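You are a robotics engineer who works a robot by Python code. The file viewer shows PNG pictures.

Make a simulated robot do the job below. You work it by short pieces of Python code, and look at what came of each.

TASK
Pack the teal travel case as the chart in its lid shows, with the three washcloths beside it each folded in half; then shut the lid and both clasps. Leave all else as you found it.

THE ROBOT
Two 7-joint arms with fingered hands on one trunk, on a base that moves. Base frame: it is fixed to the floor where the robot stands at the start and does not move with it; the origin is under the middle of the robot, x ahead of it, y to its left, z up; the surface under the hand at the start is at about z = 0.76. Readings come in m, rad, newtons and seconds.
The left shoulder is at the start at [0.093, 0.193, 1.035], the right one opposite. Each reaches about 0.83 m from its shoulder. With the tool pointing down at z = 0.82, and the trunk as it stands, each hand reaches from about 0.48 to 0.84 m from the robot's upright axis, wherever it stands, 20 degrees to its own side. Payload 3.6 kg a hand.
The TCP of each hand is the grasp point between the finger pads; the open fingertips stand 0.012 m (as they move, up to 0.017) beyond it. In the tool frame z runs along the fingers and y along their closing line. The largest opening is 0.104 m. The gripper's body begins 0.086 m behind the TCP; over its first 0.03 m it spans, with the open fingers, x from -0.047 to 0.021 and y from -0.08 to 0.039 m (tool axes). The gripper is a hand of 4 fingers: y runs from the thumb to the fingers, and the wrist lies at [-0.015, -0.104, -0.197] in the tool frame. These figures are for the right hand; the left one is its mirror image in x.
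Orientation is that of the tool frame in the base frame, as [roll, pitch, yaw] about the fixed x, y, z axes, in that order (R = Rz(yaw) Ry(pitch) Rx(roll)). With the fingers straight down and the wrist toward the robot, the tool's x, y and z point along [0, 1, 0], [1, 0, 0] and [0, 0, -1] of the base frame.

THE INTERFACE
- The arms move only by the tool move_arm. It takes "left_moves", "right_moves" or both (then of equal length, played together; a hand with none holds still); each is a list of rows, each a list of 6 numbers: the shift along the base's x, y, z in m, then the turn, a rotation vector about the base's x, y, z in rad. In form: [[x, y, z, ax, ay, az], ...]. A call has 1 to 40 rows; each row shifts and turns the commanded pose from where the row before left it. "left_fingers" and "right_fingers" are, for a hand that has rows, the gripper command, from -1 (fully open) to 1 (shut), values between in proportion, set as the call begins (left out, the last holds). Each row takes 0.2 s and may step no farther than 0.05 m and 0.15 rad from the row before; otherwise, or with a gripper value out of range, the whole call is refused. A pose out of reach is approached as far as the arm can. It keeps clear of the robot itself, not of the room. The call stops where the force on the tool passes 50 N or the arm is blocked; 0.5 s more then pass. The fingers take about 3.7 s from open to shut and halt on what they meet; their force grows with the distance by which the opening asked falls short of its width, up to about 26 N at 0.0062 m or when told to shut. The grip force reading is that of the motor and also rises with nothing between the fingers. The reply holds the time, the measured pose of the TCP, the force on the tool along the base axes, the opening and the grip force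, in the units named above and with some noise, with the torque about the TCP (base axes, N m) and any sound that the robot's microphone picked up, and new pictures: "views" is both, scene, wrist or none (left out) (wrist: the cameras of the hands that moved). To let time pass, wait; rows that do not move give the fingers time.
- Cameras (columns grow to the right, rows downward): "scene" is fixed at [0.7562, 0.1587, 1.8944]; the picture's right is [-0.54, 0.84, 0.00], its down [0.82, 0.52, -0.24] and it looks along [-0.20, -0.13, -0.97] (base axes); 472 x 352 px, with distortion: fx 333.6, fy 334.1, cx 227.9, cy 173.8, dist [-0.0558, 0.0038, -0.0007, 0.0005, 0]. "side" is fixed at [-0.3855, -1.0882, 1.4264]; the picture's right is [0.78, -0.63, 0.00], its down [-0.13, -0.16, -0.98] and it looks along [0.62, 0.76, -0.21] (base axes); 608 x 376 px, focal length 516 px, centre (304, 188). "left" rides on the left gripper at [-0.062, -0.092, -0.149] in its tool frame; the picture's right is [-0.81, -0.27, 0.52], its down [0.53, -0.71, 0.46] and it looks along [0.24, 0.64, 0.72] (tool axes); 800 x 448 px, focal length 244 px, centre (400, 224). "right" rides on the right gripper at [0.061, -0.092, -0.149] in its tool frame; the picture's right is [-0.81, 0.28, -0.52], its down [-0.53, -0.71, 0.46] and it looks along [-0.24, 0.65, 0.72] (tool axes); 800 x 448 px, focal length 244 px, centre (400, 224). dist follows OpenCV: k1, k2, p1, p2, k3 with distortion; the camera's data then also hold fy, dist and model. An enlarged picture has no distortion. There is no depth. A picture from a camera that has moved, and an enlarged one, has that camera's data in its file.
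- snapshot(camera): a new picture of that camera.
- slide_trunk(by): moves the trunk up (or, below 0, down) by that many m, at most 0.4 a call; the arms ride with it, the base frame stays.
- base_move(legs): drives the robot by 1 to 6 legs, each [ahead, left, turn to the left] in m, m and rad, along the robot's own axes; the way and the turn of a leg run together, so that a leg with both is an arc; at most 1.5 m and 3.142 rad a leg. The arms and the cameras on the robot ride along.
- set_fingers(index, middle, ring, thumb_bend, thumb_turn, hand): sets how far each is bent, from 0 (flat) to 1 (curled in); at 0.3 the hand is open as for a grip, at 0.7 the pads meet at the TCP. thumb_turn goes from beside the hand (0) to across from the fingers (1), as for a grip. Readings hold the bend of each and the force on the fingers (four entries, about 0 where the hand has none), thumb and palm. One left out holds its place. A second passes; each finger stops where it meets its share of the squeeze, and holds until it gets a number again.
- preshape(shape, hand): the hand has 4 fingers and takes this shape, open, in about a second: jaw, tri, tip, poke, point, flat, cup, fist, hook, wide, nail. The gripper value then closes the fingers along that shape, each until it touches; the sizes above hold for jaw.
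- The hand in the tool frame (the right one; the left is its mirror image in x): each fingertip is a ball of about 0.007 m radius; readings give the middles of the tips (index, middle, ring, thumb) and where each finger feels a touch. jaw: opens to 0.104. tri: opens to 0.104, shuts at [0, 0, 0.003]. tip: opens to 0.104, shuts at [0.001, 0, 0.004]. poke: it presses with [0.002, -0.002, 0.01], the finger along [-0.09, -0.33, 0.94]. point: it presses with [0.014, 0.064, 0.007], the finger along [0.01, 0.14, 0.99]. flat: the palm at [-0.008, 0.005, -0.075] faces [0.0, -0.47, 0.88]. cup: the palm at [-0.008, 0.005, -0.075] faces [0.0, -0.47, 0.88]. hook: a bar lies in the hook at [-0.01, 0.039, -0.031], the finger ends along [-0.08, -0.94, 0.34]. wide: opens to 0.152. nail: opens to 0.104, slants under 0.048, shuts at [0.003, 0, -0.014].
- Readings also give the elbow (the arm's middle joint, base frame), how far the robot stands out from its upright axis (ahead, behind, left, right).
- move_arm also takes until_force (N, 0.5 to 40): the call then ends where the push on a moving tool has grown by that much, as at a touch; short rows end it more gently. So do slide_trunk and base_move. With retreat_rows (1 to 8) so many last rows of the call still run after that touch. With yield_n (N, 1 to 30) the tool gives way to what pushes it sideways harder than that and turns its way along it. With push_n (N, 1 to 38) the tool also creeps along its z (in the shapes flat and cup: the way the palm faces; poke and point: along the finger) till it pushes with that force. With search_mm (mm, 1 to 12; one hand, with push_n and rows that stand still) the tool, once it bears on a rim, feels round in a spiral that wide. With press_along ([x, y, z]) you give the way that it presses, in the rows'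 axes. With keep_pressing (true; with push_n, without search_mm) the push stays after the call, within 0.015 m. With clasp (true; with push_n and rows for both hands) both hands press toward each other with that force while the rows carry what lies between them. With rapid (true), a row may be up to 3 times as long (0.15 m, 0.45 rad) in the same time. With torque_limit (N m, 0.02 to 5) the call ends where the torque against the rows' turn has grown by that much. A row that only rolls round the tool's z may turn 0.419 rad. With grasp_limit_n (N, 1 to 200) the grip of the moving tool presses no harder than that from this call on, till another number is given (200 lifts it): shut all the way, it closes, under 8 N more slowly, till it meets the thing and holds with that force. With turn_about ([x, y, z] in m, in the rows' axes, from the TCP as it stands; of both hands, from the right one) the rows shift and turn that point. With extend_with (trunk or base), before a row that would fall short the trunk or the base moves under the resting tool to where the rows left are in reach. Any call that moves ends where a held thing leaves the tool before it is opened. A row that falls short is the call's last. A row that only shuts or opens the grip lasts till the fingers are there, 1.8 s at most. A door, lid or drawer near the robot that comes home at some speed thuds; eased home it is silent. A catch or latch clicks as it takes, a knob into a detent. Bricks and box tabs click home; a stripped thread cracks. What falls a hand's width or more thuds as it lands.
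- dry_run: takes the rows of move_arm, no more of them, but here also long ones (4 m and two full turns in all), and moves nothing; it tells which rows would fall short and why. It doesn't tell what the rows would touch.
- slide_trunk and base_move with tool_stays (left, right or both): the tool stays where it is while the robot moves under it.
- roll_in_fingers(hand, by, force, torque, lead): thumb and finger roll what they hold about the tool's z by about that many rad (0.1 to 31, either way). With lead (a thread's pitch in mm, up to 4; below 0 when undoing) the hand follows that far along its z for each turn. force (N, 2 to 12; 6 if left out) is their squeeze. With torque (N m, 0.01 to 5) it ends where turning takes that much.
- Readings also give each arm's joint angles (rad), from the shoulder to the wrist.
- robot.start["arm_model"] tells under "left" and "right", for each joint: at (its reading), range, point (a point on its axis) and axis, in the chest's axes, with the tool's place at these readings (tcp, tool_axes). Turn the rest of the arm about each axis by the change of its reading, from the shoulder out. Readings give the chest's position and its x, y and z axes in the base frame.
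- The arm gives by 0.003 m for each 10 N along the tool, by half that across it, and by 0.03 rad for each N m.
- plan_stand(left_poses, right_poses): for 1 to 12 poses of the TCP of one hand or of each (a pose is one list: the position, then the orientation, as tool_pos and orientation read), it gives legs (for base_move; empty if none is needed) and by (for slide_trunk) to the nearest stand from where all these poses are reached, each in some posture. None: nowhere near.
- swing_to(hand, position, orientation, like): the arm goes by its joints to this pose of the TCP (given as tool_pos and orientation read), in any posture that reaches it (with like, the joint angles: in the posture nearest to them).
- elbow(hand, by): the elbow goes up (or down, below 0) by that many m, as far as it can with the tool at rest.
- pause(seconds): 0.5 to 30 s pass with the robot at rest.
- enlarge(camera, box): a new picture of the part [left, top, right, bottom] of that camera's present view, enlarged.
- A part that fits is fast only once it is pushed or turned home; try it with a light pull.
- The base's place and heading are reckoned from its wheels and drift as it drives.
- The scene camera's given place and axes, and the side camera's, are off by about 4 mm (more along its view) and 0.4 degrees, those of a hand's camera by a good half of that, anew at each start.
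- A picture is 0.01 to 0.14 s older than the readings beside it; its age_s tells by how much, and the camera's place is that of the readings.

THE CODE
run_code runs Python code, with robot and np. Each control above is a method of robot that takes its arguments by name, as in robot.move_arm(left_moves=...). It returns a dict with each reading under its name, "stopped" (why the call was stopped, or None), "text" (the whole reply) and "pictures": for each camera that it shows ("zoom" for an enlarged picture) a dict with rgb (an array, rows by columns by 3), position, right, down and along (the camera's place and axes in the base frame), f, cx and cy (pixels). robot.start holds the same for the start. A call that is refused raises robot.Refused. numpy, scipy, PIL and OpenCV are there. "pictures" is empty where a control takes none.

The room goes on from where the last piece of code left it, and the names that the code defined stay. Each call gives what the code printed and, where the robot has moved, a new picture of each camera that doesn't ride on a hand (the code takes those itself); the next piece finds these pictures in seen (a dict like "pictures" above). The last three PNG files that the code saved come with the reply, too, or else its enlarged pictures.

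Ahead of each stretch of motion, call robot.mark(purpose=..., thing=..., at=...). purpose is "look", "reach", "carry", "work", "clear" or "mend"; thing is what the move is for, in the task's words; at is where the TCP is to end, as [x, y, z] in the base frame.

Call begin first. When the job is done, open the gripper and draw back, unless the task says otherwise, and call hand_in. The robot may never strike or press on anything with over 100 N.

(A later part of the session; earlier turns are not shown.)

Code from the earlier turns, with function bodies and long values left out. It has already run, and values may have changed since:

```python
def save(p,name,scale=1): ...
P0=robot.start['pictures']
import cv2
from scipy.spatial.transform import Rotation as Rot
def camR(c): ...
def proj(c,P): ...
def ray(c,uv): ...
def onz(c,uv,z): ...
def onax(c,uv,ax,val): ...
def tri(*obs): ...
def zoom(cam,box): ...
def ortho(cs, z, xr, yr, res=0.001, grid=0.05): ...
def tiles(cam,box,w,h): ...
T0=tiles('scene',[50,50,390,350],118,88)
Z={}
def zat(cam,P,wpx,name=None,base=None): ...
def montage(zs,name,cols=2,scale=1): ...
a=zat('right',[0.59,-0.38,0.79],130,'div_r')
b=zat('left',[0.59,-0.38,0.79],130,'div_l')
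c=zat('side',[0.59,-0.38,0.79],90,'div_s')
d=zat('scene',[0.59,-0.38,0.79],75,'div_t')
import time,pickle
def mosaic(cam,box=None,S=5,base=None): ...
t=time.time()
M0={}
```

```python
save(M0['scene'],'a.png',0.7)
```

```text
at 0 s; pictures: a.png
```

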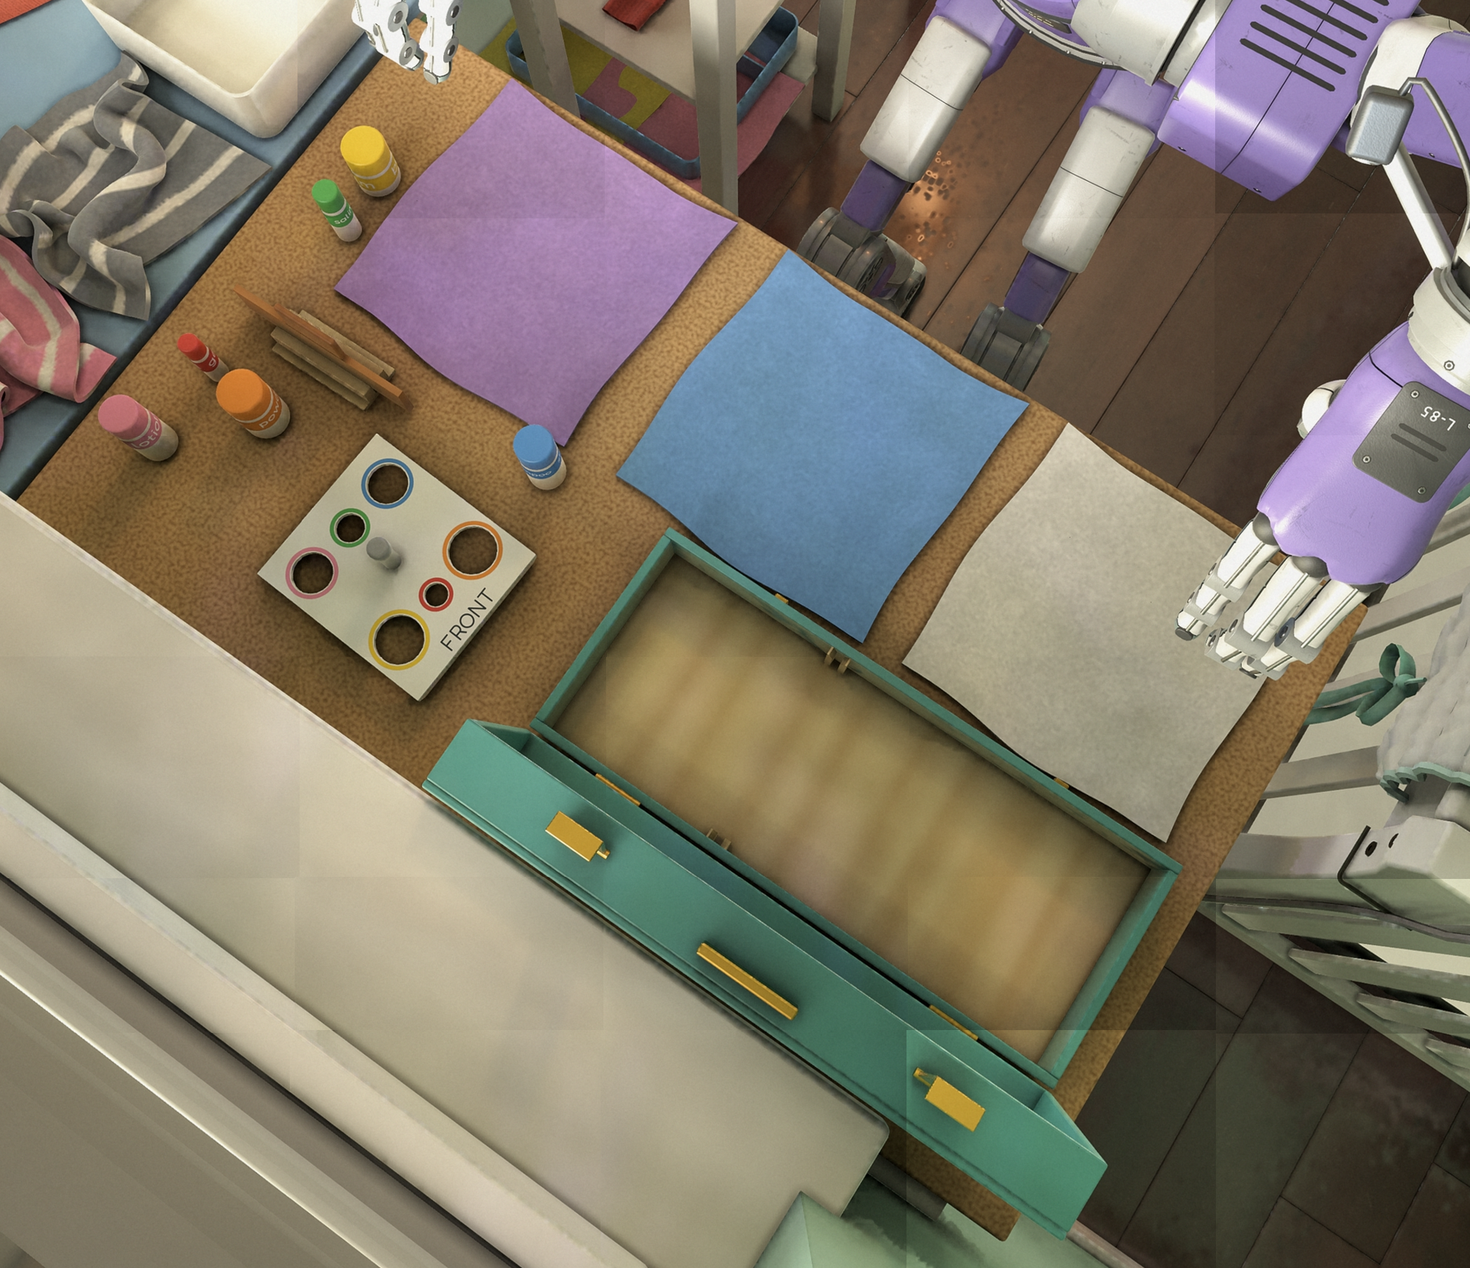

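```python
from scipy.optimize import least_squares
sc={'scene':0.7,'side':0.7,'left':0.6,'right':0.6}
O={'scene':dict(rb=(387.5,483),rg=(350,527.5),rp=(311.5,573),ro=(472.5,550),rr=(435.5,594.5),ry=(399,639.5),tb=(376,434),tp=(258,574),ty=(417,699),to=(536,555),
 bFR=(617,473),bFL=(863,642),bNL=(1028,404),bNR=(788,250),wFR=(903,662),wFL=(1166,841),wNR=(1067,422),pFL=(566,445),pFR=(335,290),pNL=(737,222),pNR=(511,80),
 cFR=(668,528),cFL=(1183,867),cBL=(1058,1084),cBR=(533,720),lIR=(469,719),lOR=(423,786)),
'side':dict(rb=(903.5,612.5),rg=(954.5,594.5),rp=(1004.5,577),ro=(808,562.5),rr=(857,546),ry=(905,531),to=(736,551),tp=(1072,589),bFR=(622,613),bFL=(412,493),bNL=(112,577),bNR=(303,721),wFR=(379,480),wNR=(83,560),pFL=(679,639),pNL=(356,757),cFR=(583,493),cBR=(769,434),cBL=(406,285),lOR=(840,179),
 dp=(699.5,226),dg=(735.5,238),dk=(732.5,279.5),dy=(694,307),dr=(729,320.5)),
'left':dict(ry=(824.5,379.5),rr=(871.5,413.5),ro=(925.5,452),rp=(958,310.5),rg=(1016,343.5),rb=(1082.5,380),ty=(740,390),tp=(978,265),tb=(1190,373),to=(886,512),bFR=(997,631),bFL=(614,796),bNL=(916,1229),wFR=(569,822),wFL=(281,946),wNR=(847,1258),pFL=(1078,586),cFR=(861,624),cBR=(660,454),cBL=(175,722),cFL=(240,918),
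 dp=(426,418),dg=(475.5,387),db=(527.5,354),dk=(485.5,417),dy=(448,472.5),dr=(494.5,445),do=(541,416.5),lOR=(588,226),lIR=(637,252)),
'right':dict(ry=(1015,685),rr=(990,718.5),ro=(962,755.5),rp=(1092.5,739),rg=(1070.5,774.5),rb=(1047,814),ty=(993,641),tp=(1132,740),tb=(1064,857),to=(900,753),bFR=(814,848),bFL=(497,667),bNR=(514,1227),bNL=(2,1018),wFR=(440,644),wFL=(32,413),pFL=(877,876),pNL=(611,1251),cFR=(756,745),cBR=(897,593),cBL=(343,233),cFL=(3,328),
 dp=(812.5,359),dg=(860.5,394),db=(907,426),dk=(852,424.5),dy=(799,423.5),dr=(842.5,453.5),do=(885.5,482),lOR=(1000,409),lIR=(971,436))}
def adj(c,d):
    c2=dict(c);R=Rot.from_rotvec(d[3:]).as_matrix();R0=camR(c)
    c2['position']=c['position']+d[:3];c2['right'],c2['down'],c2['along']=(R@R0.T).T
    return c2
names=sorted({n for k in O for n in O[k] if sum(n in O[j] for j in O)>=2})
cams=list(O)
X0=np.array([tri(*[(M0[k],np.array(O[k][n])/sc[k]) for k in cams if n in O[k]])[0] for n in names])
sig={'scene':(0.004,np.radians(0.3)),'side':(0.004,np.radians(0.3)),'left':(0.0018,np.radians(0.16)),'right':(0.0018,np.radians(0.16))}
def res(x,verbose=False):
    X=x[24:].reshape(-1,3);r=[]
    for i,k in enumerate(cams):
        d=x[6*i:6*i+6];c=adj(M0[k],d)
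        ns=[n for n in names if n in O[k]]
        e=(proj(c,X[[names.index(n) for n in ns]])*sc[k]-np.array([O[k][n] for n in ns]))
        if verbose: print(k,d[:3],np.degrees(d[3:]),'rms',e.std(),[(n,np.round(a,1)) for n,a in zip(ns,e) if np.abs(a).max()>1.8])
        r+=list(e.ravel()/0.9);r+=list(d[:3]/sig[k][0])+list(d[3:]/sig[k][1])
    return np.array(r)
s=least_squares(res,np.r_[np.zeros(24),X0.ravel()],loss='soft_l1',x_scale=0.001)
res(s.x,True)
D={k:s.x[6*i:6*i+6] for i,k in enumerate(cams)}
C={k:adj(M0[k],D[k]) for k in cams}
PT=dict(zip(names,s.x[24:].reshape(-1,3)))
for n in names: print(n,PT[n])
```

```text
scene [ 0.0019 -0.0017  0.0046] [ 0.2329  0.0359 -0.3715] rms 0.8952149203933198 [('bNR', array([-0. , -1.9])), ('cBL', array([-3.4,  1. ])), ('pFL', array([-2.3,  1.1]))]
side [-0.0001  0.0001  0.0005] [ 0.0397 -0.0062 -0.0652] rms 0.6287296886286416 [('cBR', array([-2.1,  0.1])), ('lOR', array([0.2, 2.5]))]
left [-0.0009 -0.0011 -0.    ] [-0.2461  0.2386  0.0381] rms 0.879073765631674 [('cBL', array([2.1, 5.2]))]
right [ 0.0005  0.0017 -0.0008] [ 0.0395 -0.3044  0.0529] rms 0.7098943325275487 [('cFR', array([-0.4,  3.9])), ('to', array([ 0.1, -2.1]))]
bFL [0.5563 0.1465 0.766 ]
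bFR [ 0.544  -0.1022  0.7652]
bNL [0.3049 0.1607 0.7666]
bNR [ 0.2933 -0.0877  0.7661]
cBL [0.7686 0.4306 0.8196]
cBR [ 0.7532 -0.0358  0.82  ]
cFL [0.5832 0.4376 0.8192]
cFR [ 0.5707 -0.0308  0.8204]
db [0.8149 0.0206 0.9393]
dg [0.8164 0.0623 0.9387]
dk [0.8142 0.0621 0.905 ]
do [0.8108 0.0217 0.8712]
dp [0.8177 0.1039 0.9392]
dr [0.8114 0.0624 0.8714]
dy [0.8132 0.1035 0.8715]
lIR [ 0.774  -0.0369  1.008 ]
lOR [ 0.8232 -0.038   1.0047]
pFL [ 0.5474 -0.1532  0.7645]
pNL [ 0.2959 -0.1391  0.764 ]
rb [ 0.6547 -0.2517  0.7876]
rg [ 0.7018 -0.2555  0.7873]
ro [ 0.6636 -0.1605  0.7873]
rp [ 0.7488 -0.2599  0.7872]
rr [ 0.7099 -0.1643  0.7875]
ry [ 0.7556 -0.1683  0.7872]
tb [ 0.6254 -0.2836  0.7884]
to [ 0.64   -0.1143  0.7855]
tp [ 0.7731 -0.2971  0.7854]
ty [ 0.7873 -0.128   0.7868]
wFL [0.5646 0.4303 0.7681]
wFR [0.5533 0.1826 0.7653]
wNR [0.3022 0.1973 0.7668]
at 0 s; pictures: none, as the robot has not moved
```

```python
save(ortho(C['scene'],0.82,(0.55,0.79),(-0.06,0.18),res=0.00025,grid=0.01),'a.png')
save(ortho(C['scene'],0.7873,(0.60,0.81),(-0.32,-0.09),res=0.00025,grid=0.01),'b.png')
def crop(c,P,half=120,s=3):
    u,v=proj(c,P)[0];l=int(u-half);t=int(v-half)
    im=cv2.copyMakeBorder(c['rgb'],1000,1000,1000,1000,0)[t+1000:t+1000+2*half,l+1000:l+1000+2*half]
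    im=cv2.resize(im,None,fx=s,fy=s,interpolation=cv2.INTER_CUBIC)
    d=dict(c);d['rgb']=im;d['f']=c['f']*s;d['cx']=(c['cx']-l)*s;d['cy']=(c['cy']-t)*s
    if 'fy' in d: d['fy']=c['fy']*s
    return d
cs=[crop(C[k],[0.75,0.13,0.795],80,4) for k in cams]
montage(cs,'c.png')
```

```text
at 0 s; pictures: a.png, b.png, c.png
```

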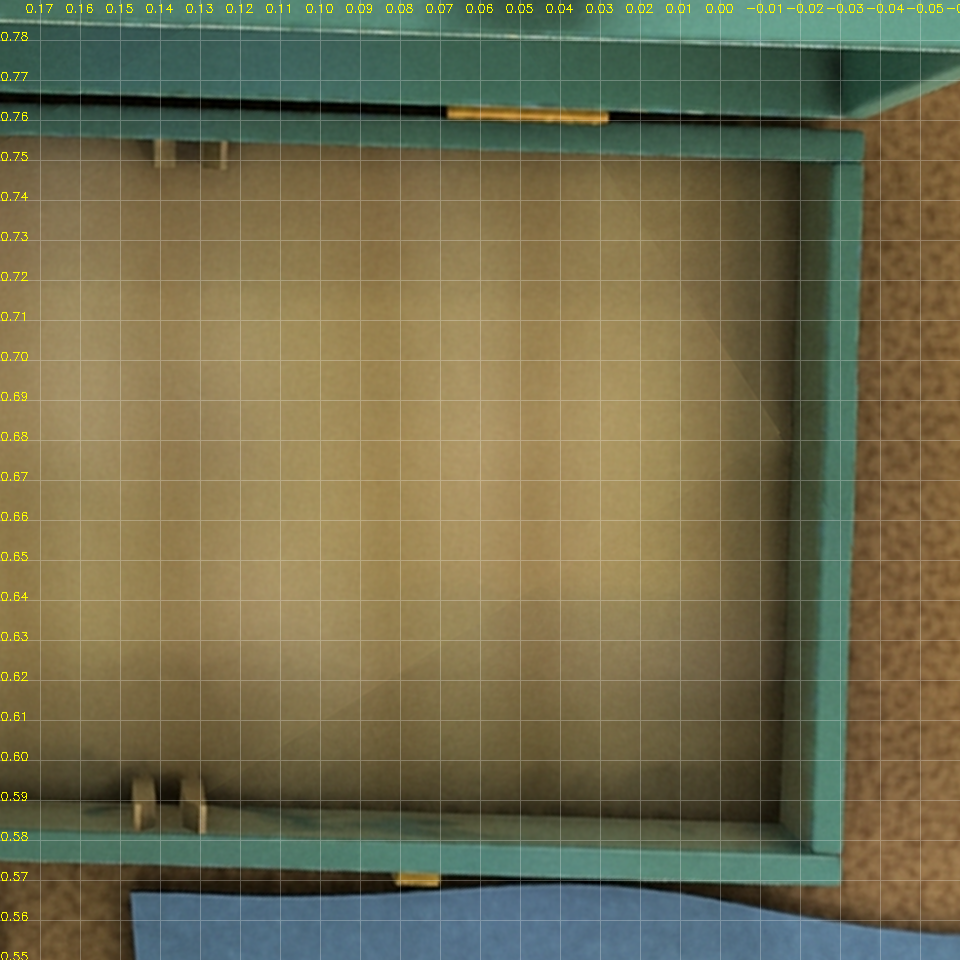

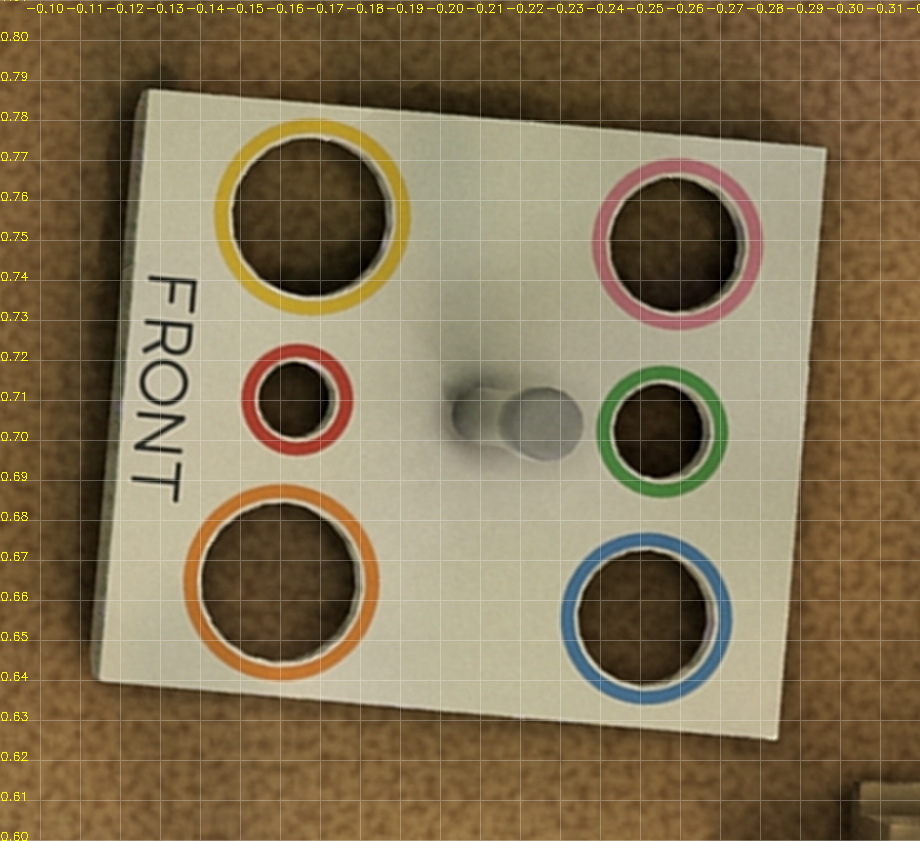

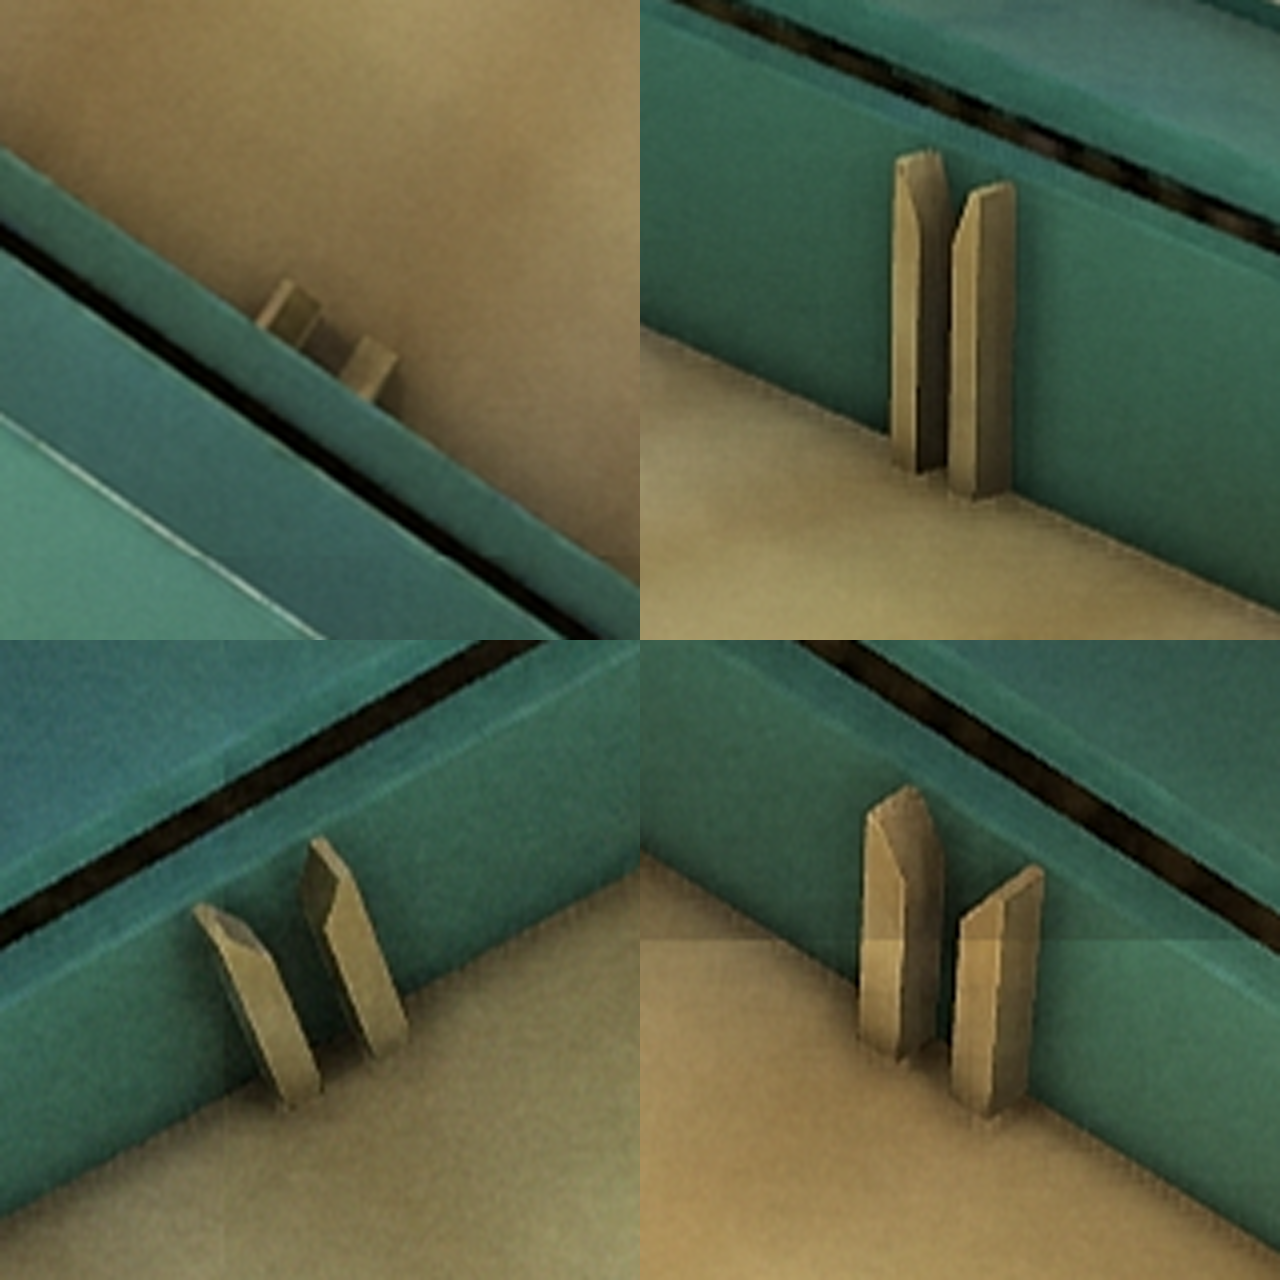

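```python
def T2(**kw):
    return tri(*[(C[k],np.array(v)/sc[k]) for k,v in kw.items()])
print('blue',T2(scene=(533,442),side=(707.5,512),left=(1086,486),right=(916,816)))
print('orange',T2(scene=(239.5,391),side=(1078.5,614),right=(1186,861)))
print('pink',T2(scene=(118,413),side=(1238,601)))
print('red',T2(scene=(188,344),side=(1154.5,653)))
print('green',T2(scene=(324.5,192),side=(948.5,726)))
print('yellow',T2(scene=(363.5,147),side=(889.5,796),right=(1143,1175)))
print('knob',T2(scene=(378,548),side=(908.5,501),left=(962,329),right=(1048,727)))
cs=[crop(C['scene'],[0.59,-0.37,0.8],150,3),crop(C['side'],[0.59,-0.37,0.8],225,2)]
DV=cs
montage(cs,'a.png')
s1=zoom('side',[0,150,365,376]);s2=zoom('scene',[160,0,472,232])
montage([s1,s2],'b.png',scale=1.5)
cs=[crop(C[k],[0.706,-0.21,0.79],h,s) for k,h,s in [('side',270,1.6),('left',430,1)]]
montage(cs,'c.png')
```

```text
blue (array([ 0.5729, -0.1525,  0.847 ]), array([0.0004, 0.0006, 0.001 , 0.0005]))
orange (array([ 0.6601, -0.3789,  0.8327]), array([0.0008, 0.0007, 0.0014]))
pink (array([ 0.727 , -0.4438,  0.8452]), array([0.0004, 0.0004]))
red (array([ 0.6504, -0.4385,  0.8342]), array([0.0002, 0.0002]))
green (array([ 0.4845, -0.4221,  0.8389]), array([0.0001, 0.0001]))
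yellow (array([ 0.4283, -0.4285,  0.8208]), array([0.0005, 0.001 , 0.0015]))
knob (array([ 0.7056, -0.2096,  0.8367]), array([0.0006, 0.0008, 0.001 , 0.0019]))
at 0 s; pictures: a.png, b.png, c.png
```

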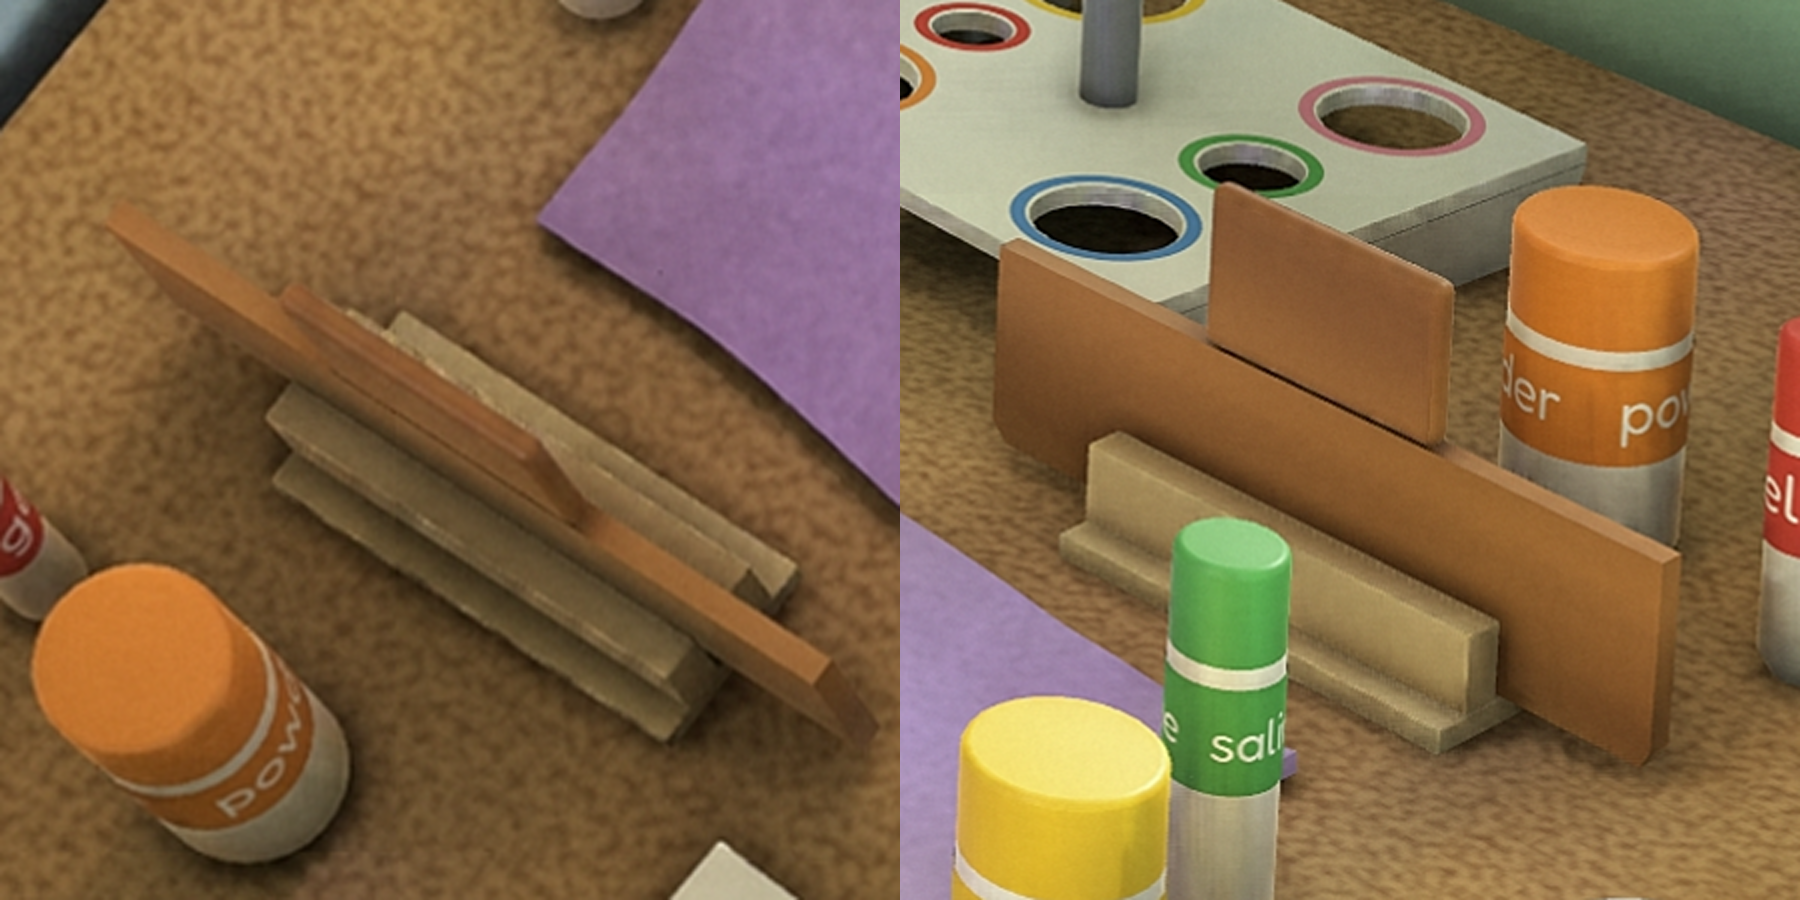

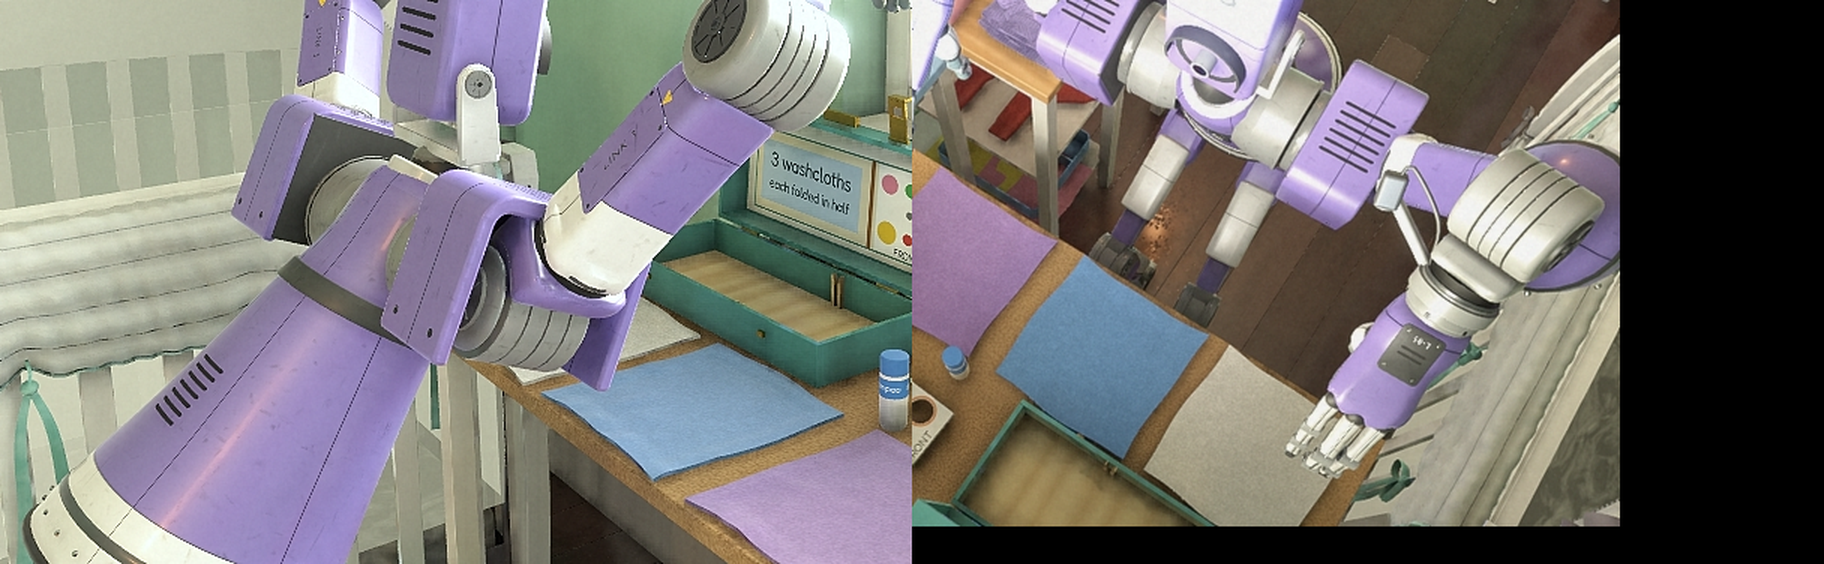

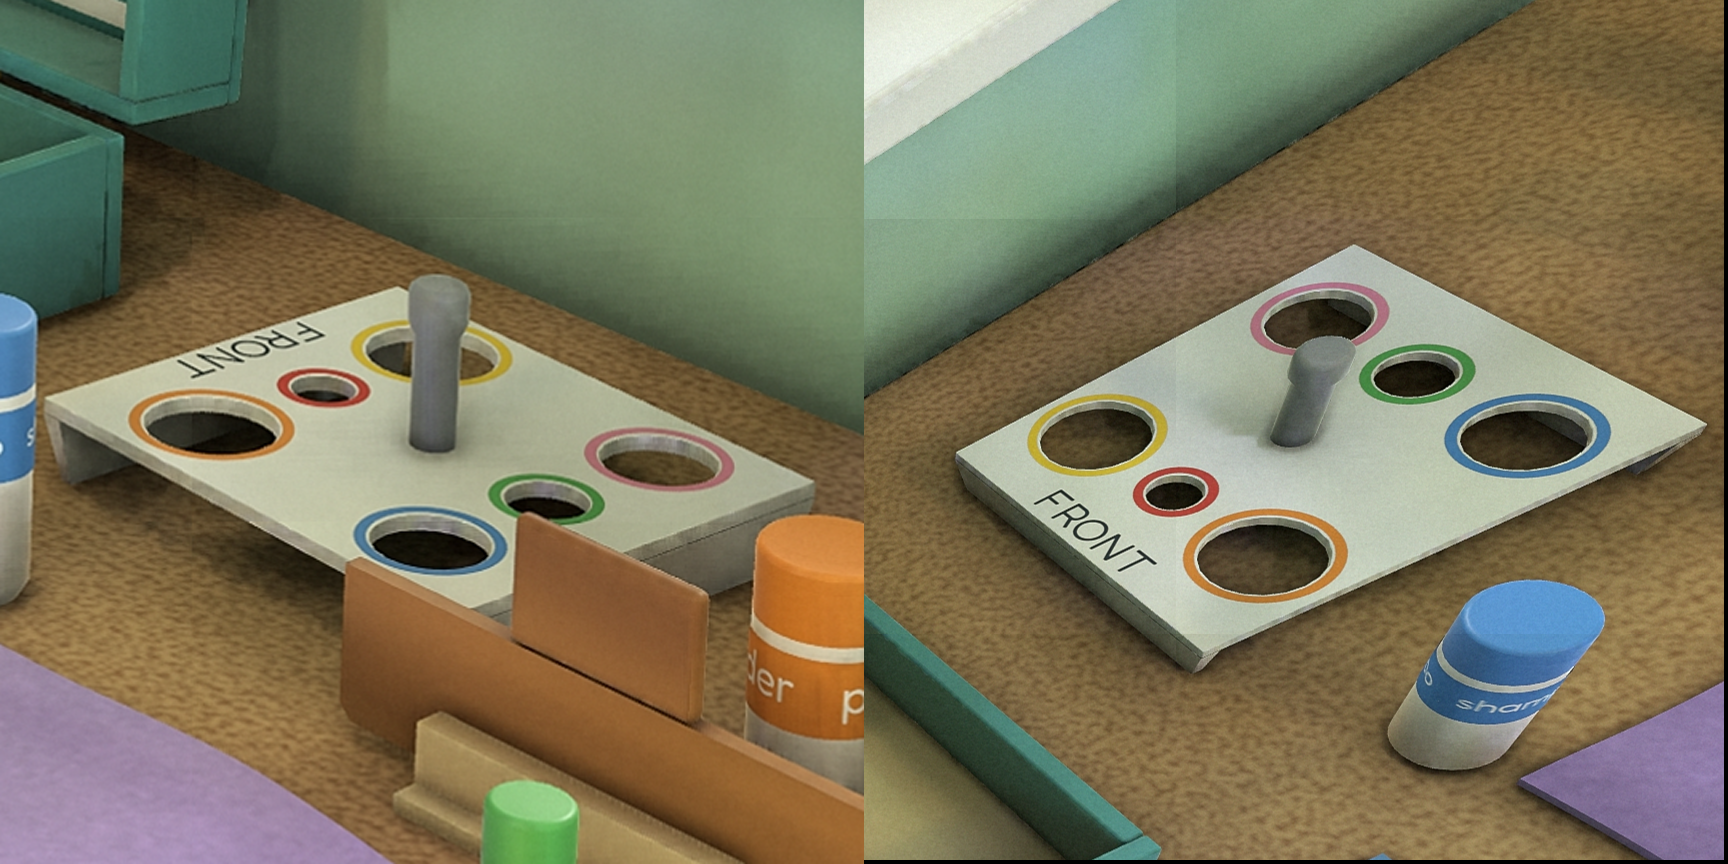

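```python
dR=tri((DV[0],(115,212)),(DV[1],(770,556)));dL=tri((DV[0],(821,669)),(DV[1],(110,243)))
tR=tri((DV[0],(289,293)),(DV[1],(545,286)));tL=tri((DV[0],(533,452)),(DV[1],(324,186)))
print(dR,dL,tR,tL,sep='\n')
print('len',np.linalg.norm(dR[0]-dL[0]),'mid',(dR[0]+dL[0])/2,(tR[0]+tL[0])/2,np.degrees(np.arctan2(*(dL[0]-dR[0])[[0,1]])))
print('bottom',onax(DV[1],(742,765),0,0.585))
print('cart foot',onz(s2,((1105-912)/1.5,185/1.5),0))
for z in (0.7,0.8,0.9): print('cart corner',onz(s2,(94.7,64.7),z))
print('wheel',onz(s2,((1115-912)/1.5,265/1.5),0.05),onz(s2,((1195-912)/1.5,300/1.5),0.05))
save(ortho(C['scene'],0.811,(0.55,0.62),(-0.47,-0.26),res=0.0002,grid=0.01),'a.png')
# lid views
cs=[crop(C[k],[0.80,0.065,1.03],h,s) for k,h,s in [('scene',100,3),('side',100,3),('left',100,3),('right',100,3)]]
CL=cs;montage(cs,'b.png')
save(ortho(C['scene'],0.765,(0.26,0.60),(-0.45,0.48),res=0.0007,grid=0.05),'c.png')
```

```text
(array([ 0.5868, -0.449 ,  0.8113]), array([0.0001, 0.0001]))
(array([ 0.5899, -0.2784,  0.8114]), array([0.0001, 0.0001]))
(array([ 0.588 , -0.3922,  0.8461]), array([0.0002, 0.0002]))
(array([ 0.5893, -0.3349,  0.846 ]), array([0.0003, 0.0003]))
len 0.1705999367885764 mid [ 0.5883 -0.3637  0.8113] [ 0.5886 -0.3635  0.8461] 1.051713206826371
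bottom [ 0.585  -0.4471  0.7659]
cart foot [-0.2329 -0.3279  0.    ]
cart corner [ 0.0276 -0.3258  0.7   ]
cart corner [ 0.0886 -0.2852  0.8   ]
cart corner [ 0.1496 -0.2447  0.9   ]
wheel [-0.0148 -0.1643  0.05  ] [-0.044   0.0714  0.05  ]
at 0 s; pictures: a.png, b.png, c.png
```

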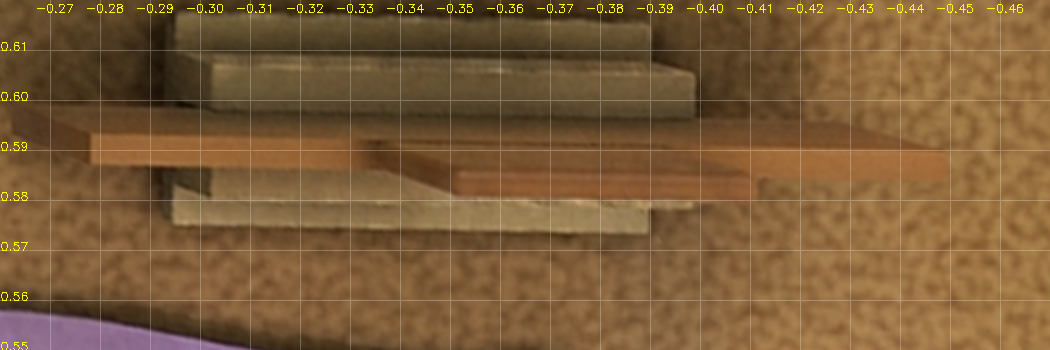

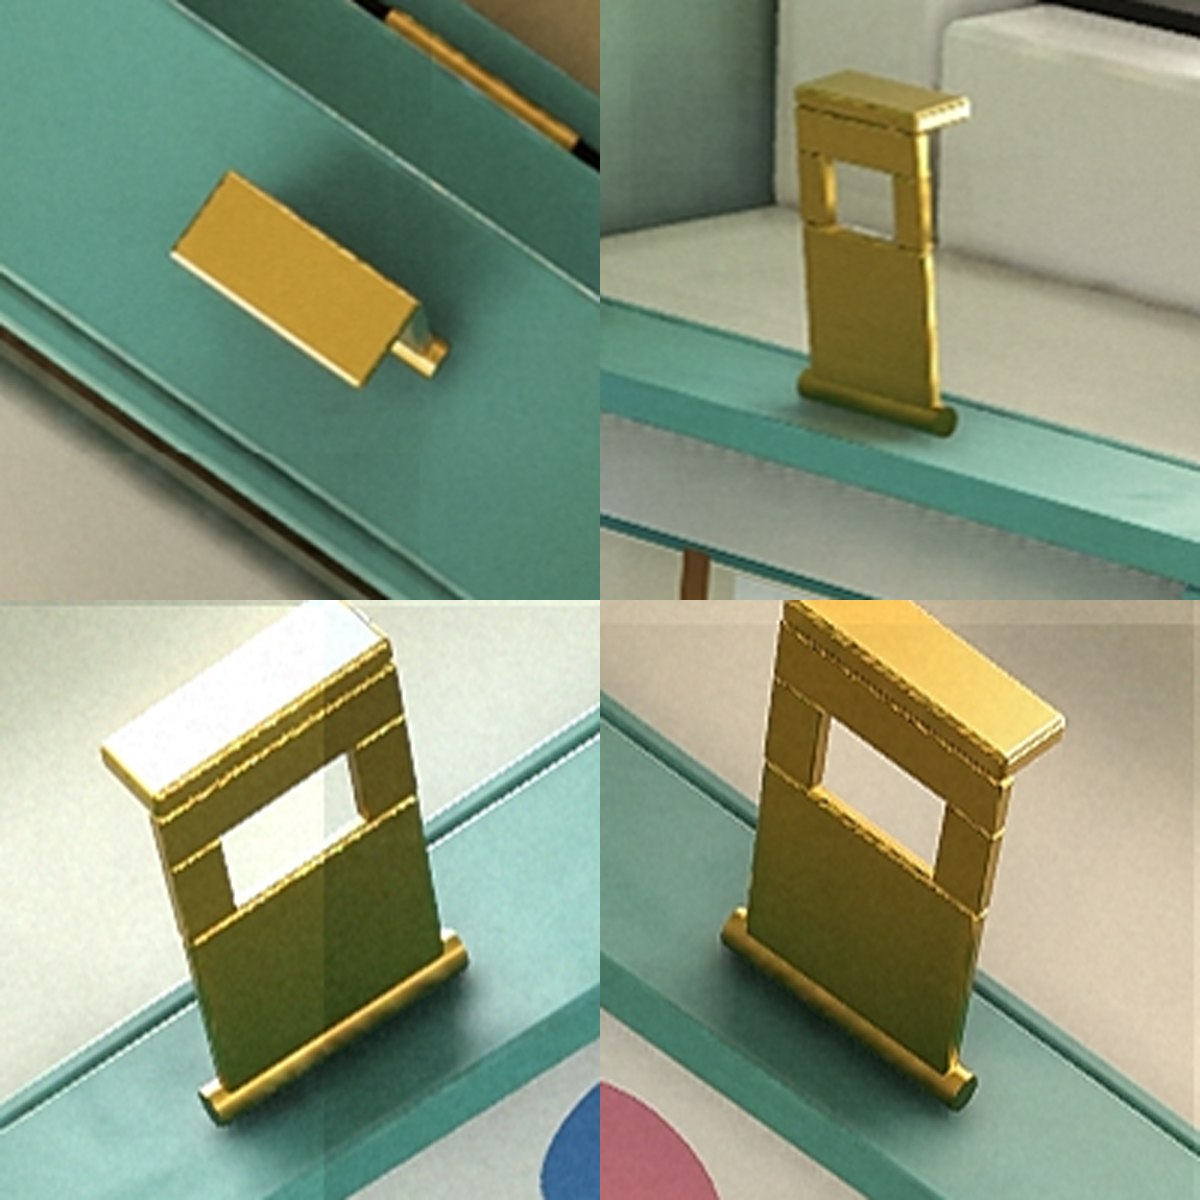

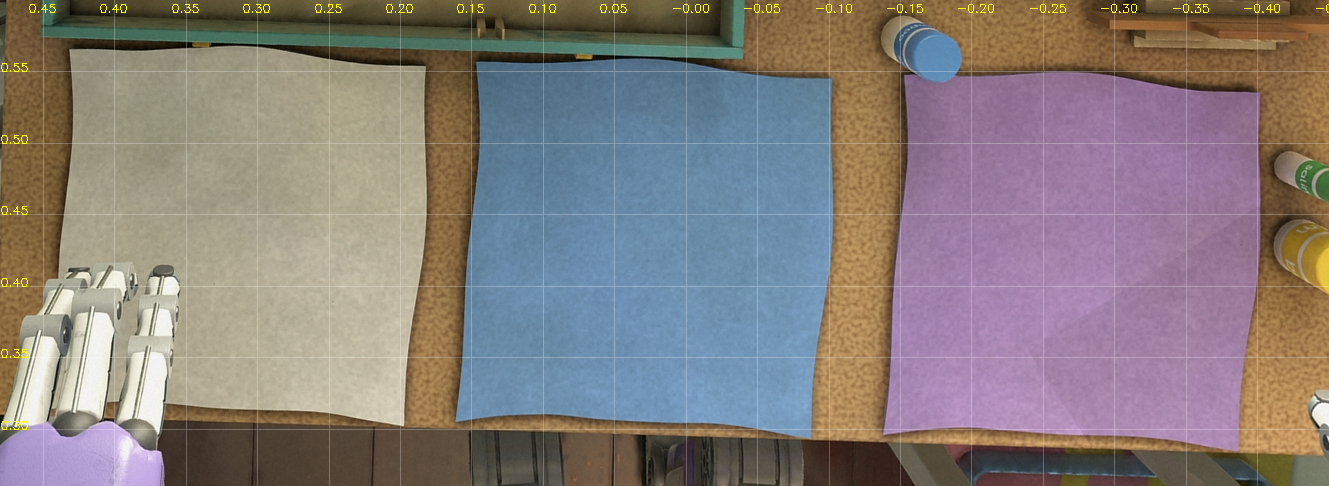

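```python
S=robot.start
def Rrpy(o): return Rot.from_euler('xyz',o).as_matrix()
RD=np.array([[0,1,0],[1,0,0],[0,0,-1.]]).T
def Rz(d): return Rot.from_euler('z',d,degrees=True).as_matrix()
def Ry(d): return Rot.from_euler('y',d,degrees=True).as_matrix()
def Rx(d): return Rot.from_euler('x',d,degrees=True).as_matrix()
def rpy(R): return list(Rot.from_matrix(R).as_euler('xyz'))
def pose(p,R): return list(map(float,p))+rpy(R)
def dry(hand,poses,st=None):
    st=st or S
    p=np.array(st[hand+'_tool_pos']);R=Rrpy(st[hand+'_orientation']);rows=[]
    for q,Q in poses:
        rows.append(list(np.array(q)-p)+list(Rot.from_matrix(Q@R.T).as_rotvec()));p=np.array(q);R=Q
    return robot.dry_run(**{hand+'_moves':[[float(x) for x in r] for r in rows]})['text']
print(dry('right',[([0.588,-0.364,0.92],RD),([0.588,-0.364,0.83],RD),([0.588,-0.364,0.92],RD),([0.669,0.135,0.92],Rz(89)@RD),([0.669,0.135,0.83],Rz(89)@RD)]))
print(dry('right',[([0.706,-0.21,0.92],RD),([0.706,-0.21,0.82],RD),([0.706,-0.21,0.92],RD),([0.669,0.05,0.92],Rz(93)@RD),([0.669,0.05,0.82],Rz(93)@RD)]))
print(dry('right',[([0.727,-0.444,0.92],RD),([0.727,-0.444,0.82],RD)]))
print(dry('right',[([0.43,-0.43,0.92],RD),([0.43,-0.43,0.8],RD)]))
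for y in (0.31,0.03,-0.27):
  for x in (0.32,0.43,0.53):
    print(y,x,robot.plan_stand(left_poses=[pose([x,y+0.11,0.77],RD)],right_poses=[pose([x,y-0.11,0.77],RD)])['text'])
```

```text
right hand would fall short: row 4, 5 (row 4: joint 7 at its end (1 is at the shoulder); short by 0.296 m and 0.925 rad; no clear posture reaches the last pose from here; it does with the base 0.1 m ahead and 0.0 to the left; it does with the tool turned by [0.367, -0.384, 0.0] rad about the base axes; with extend_with the robot looks for a place from which the rows are in reach)
right fingertips at the last pose, as now bent (base frame): [[0.664, 0.193, 0.827], [0.681, 0.194, 0.826], [0.698, 0.193, 0.83], [0.668, 0.076, 0.828]]
right hand would fall short: row 4, 5 (row 4: joint 2, 7 at its end (1 is at the shoulder); short by 0.174 m and 1.082 rad; the last pose is in reach with the trunk moved by -0.05 m; with extend_with the robot looks for a place from which the rows are in reach)
right fingertips at the last pose, as now bent (base frame): [[0.66, 0.108, 0.817], [0.677, 0.109, 0.816], [0.694, 0.11, 0.82], [0.672, -0.009, 0.818]]
right hand would fall short: row 1, 2 (row 1: joint 7 at its end (1 is at the shoulder); short by 0.083 m and 0.0 rad; another posture of the arm reaches the last pose; with extend_with the robot looks for a place from which the rows are in reach)
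right fingertips at the last pose, as now bent (base frame): [[0.785, -0.438, 0.817], [0.786, -0.455, 0.816], [0.786, -0.472, 0.82], [0.668, -0.444, 0.818]]
every row is in reach
right fingertips at the last pose, as now bent (base frame): [[0.488, -0.424, 0.797], [0.489, -0.441, 0.796], [0.489, -0.458, 0.8], [0.371, -0.43, 0.798]]
0.31 0.32 legs: []
by: 0.0
0.31 0.43 legs: []
by: 0.0
0.31 0.53 legs: [[0.075, 0.0, 0.0]]
by: 0.0
0.03 0.32 legs: []
by: 0.2
0.03 0.43 legs: []
by: 0.0
0.03 0.53 legs: []
by: 0.0
-0.27 0.32 legs: []
by: 0.0
-0.27 0.43 legs: []
by: 0.0
-0.27 0.53 legs: []
by: 0.0
at 0 s; pictures: scene, side
```

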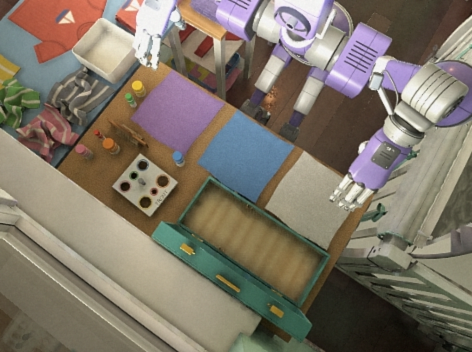

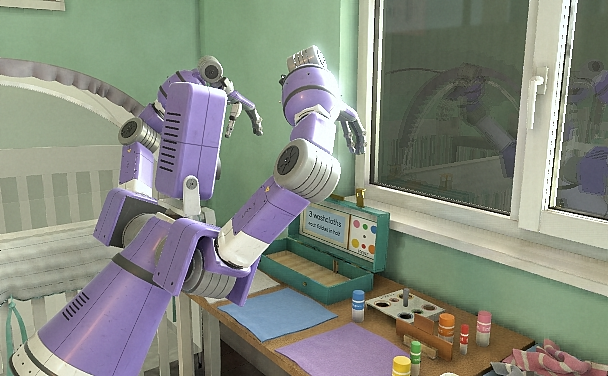

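```python
AM=S['arm_model']
print(np.array(AM['right']['tool_axes']),np.array(S['chest axes']))
def chest(st): 
    A=np.array(st['chest axes'],float).T;u,s_,vt=np.linalg.svd(A)
    return np.array(st['chest position'],float),u@vt
def rodr(a,t):
    K=np.array([[0,-a[2],a[1]],[a[2],0,-a[0]],[-a[1],a[0],0]]);return np.eye(3)+np.sin(t)*K+(1-np.cos(t))*K@K
MOD={}
for h in ('left','right'):
    m=AM[h];ax=np.array(m['axis']);ax/=np.linalg.norm(ax,axis=1)[:,None]
    A=np.array(m['tool_axes']).T;u,s_,vt=np.linalg.svd(A)
    MOD[h]=dict(at=np.array(m['at']),rng=np.array(m['range']),pt=np.array(m['point']),ax=ax,tcp=np.array(m['tcp']),R=u@vt)
def fk(h,q,ch):
    m=MOD[h];R=ch[1].copy();t=ch[0].copy();pts=[];axs=[]
    for i in range(7):
        pts.append(R@m['pt'][i]+t);axs.append(R@m['ax'][i])
        Q=rodr(m['ax'][i],q[i]-m['at'][i]);t=t+R@(m['pt'][i]-Q@m['pt'][i]);R=R@Q
    return R@m['tcp']+t,R@m['R'],np.array(pts),np.array(axs)
CH0=chest(S)
for h in MOD:
    p,R,pts,axs=fk(h,MOD[h]['at'],CH0);print(h,p,rpy(R));print(pts)
def ik(h,p,R,q0,ch,it=80,center=0.0):
    q=np.array(q0,float);rng=MOD[h]['rng'];lo=rng[:,0]+0.03;hi=rng[:,1]-0.03
    for k in range(it):
        pp,RR,pts,axs=fk(h,q,ch)
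        e=np.r_[p-pp,0.3*Rot.from_matrix(R@RR.T).as_rotvec()]
        if np.linalg.norm(e)<2e-4 and (center==0 or k>25): break
        J=np.r_[np.cross(axs,pp-pts).T,0.3*axs.T]
        w=np.ones(7)
        for _ in range(2):
            Jw=J*w;Ji=Jw.T@np.linalg.inv(Jw@Jw.T+1e-4*np.eye(6));dq=Ji@e
            if center:
                g=-( (q-rng.mean(1))/(np.diff(rng)[:,0]/2))**5*center
                dq+=w*((np.eye(7)-Ji@Jw)@g)
            bad=((q<=lo)&(dq<0))|((q>=hi)&(dq>0))
            if not bad.any(): break
            w[bad]=0
        dq*=min(1,0.3/max(1e-9,np.abs(dq).max()))
        q=np.clip(q+dq,lo,hi)
    return q,np.linalg.norm(e)
rs=np.random.RandomState(0)
def allik(h,p,R,ch,n=24):
    out=[];rng=MOD[h]['rng']
    for i in range(n):
        q,e=ik(h,np.array(p,float),R,rs.uniform(rng[:,0],rng[:,1]),ch,center=0.3)
        if e<2e-3 and not any(np.abs(q-o).max()<0.5 for o in out): out.append(q)
    return out
for p,y in [([0.588,-0.364,0.83],0),([0.669,0.135,0.83],89),([0.669,0.135,0.83],0),([0.706,-0.21,0.82],0),([0.669,0.05,0.82],93),([0.727,-0.444,0.82],0),([0.32,-0.08,0.77],0)]:
    print(p,y)
    for q in allik('right',p,Rz(y)@RD,CH0): print('   ',np.round(q,2),'elbow',np.round(fk('right',q,CH0)[2][3],2))
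```

```text
[[ 0.0018  1.     -0.0006]
 [ 0.8083 -0.0011  0.5887]
 [ 0.5887 -0.0015 -0.8083]] [[ 0.8077  0.     -0.5896]
 [ 0.      1.      0.    ]
 [ 0.5896  0.      0.8077]]
left [0.4941 0.2831 1.2503] [np.float64(3.140913518686218), np.float64(-0.0016875410928407497), np.float64(1.5696976450232096)]
[[0.0935 0.1246 1.0346]
 [0.0935 0.1926 1.0346]
 [0.1207 0.2587 1.095 ]
 [0.2012 0.3936 1.2496]
 [0.2635 0.3803 1.3223]
 [0.3896 0.2979 1.4475]
 [0.4227 0.2979 1.4035]]
right [ 0.4443 -0.197   1.252 ] [np.float64(-3.140512748094645), np.float64(0.0015235707666325649), np.float64(1.5696970672392634)]
[[ 0.0935 -0.1246  1.0346]
 [ 0.0935 -0.1926  1.0346]
 [ 0.1217 -0.2556  1.0978]
 [ 0.2002 -0.3812  1.261 ]
 [ 0.2501 -0.3415  1.3337]
 [ 0.34   -0.2116  1.4494]
 [ 0.373  -0.2117  1.4054]]
[0.588, -0.364, 0.83] 0
    [ 1.27  0.4   0.25  1.74 -2.74  1.82  2.97] elbow [ 0.29 -0.32  0.82]
    [ 2.11  1.27 -1.48  1.74 -1.92  1.01 -2.58] elbow [ 0.21 -0.48  1.03]
    [ 1.39  1.09 -0.52  1.74  1.02 -1.32  0.4 ] elbow [ 0.22 -0.46  0.94]
    [ 1.82 -0.3   1.13  1.74 -0.63 -1.7  -1.14] elbow [ 0.38 -0.12  0.93]
    [-0.08  2.15  0.34  1.74 -1.63  0.52 -2.43] elbow [ 0.23 -0.45  1.15]
    [ 1.37  0.15  0.47  1.74  0.1  -1.89 -0.45] elbow [ 0.32 -0.25  0.83]
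    [ 1.7   1.22 -0.97  1.74 -2.01  1.14 -2.65] elbow [ 0.21 -0.48  0.99]
    [ 2.57 -0.29  2.06  1.74  1.97  1.08  1.53] elbow [ 0.38 -0.13  1.13]
    [ 2.05 -0.37  1.41  1.74  2.32  1.54  1.82] elbow [ 0.39 -0.11  0.99]
    [-0.49  1.92  0.98  1.74  1.32 -0.83  0.63] elbow [ 0.22 -0.48  1.08]
[0.669, 0.135, 0.83] 89
[0.669, 0.135, 0.83] 0
    [ 1.87 -0.26 -0.9   0.91  0.31 -1.48  0.86] elbow [ 0.38 -0.09  0.95]
    [ 2.16 -0.15 -1.53  0.91  0.93 -1.28  1.14] elbow [ 0.4  -0.12  1.02]
    [ 2.34 -0.17 -1.87  0.9  -1.87  1.12 -1.91] elbow [ 0.39 -0.11  1.07]
[0.706, -0.21, 0.82] 0
    [-0.63  2.53  0.96  1.32 -1.7   0.74 -2.28] elbow [ 0.36 -0.35  1.1 ]
    [-0.7   2.49  1.1   1.32  1.35 -0.82  0.85] elbow [ 0.35 -0.36  1.08]
    [ 2.17  0.7  -1.58  1.32 -2.01  1.03 -2.39] elbow [ 0.35 -0.37  1.03]
    [ 1.55 -0.07  0.21  1.32 -0.13 -1.58 -0.19] elbow [ 0.36 -0.18  0.87]
    [ 2.06  0.69 -1.38  1.32  1.04 -1.12  0.7 ] elbow [ 0.35 -0.37  1.  ]
    [ 2.64 -0.37  2.44  1.32  1.56  0.61  2.1 ] elbow [ 0.37 -0.1   1.14]
    [ 2.64 -0.37  2.44  1.32 -1.58 -0.61 -1.04] elbow [ 0.37 -0.1   1.14]
    [ 1.67  0.48 -0.63  1.32  0.62 -1.42  0.41] elbow [ 0.35 -0.32  0.91]
[0.669, 0.05, 0.82] 93
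[0.727, -0.444, 0.82] 0
    [2.16 0.19 1.54 0.57 2.11 1.11 2.26] elbow [ 0.39 -0.28  1.02]
    [ 1.9   0.62 -0.51  0.57  0.87 -1.15 -0.3 ] elbow [ 0.35 -0.36  0.98]
    [ 2.03  0.71 -1.1   0.57  1.34 -1.02 -0.23] elbow [ 0.34 -0.38  1.01]
    [ 2.06  0.21  1.21  0.57 -0.72 -1.19 -0.81] elbow [ 0.39 -0.29  1.  ]
    [ 2.2   0.74 -1.67  0.57  1.79 -0.88 -0.22] elbow [ 0.34 -0.38  1.03]
    [-0.88  2.41  1.26  0.57  1.97 -0.83 -0.24] elbow [ 0.34 -0.38  1.04]
    [-0.7   2.54  0.46  0.57 -0.33  0.69  2.68] elbow [ 0.36 -0.36  1.07]
[0.32, -0.08, 0.77] 0
at 0 s; pictures: none, as the robot has not moved
```

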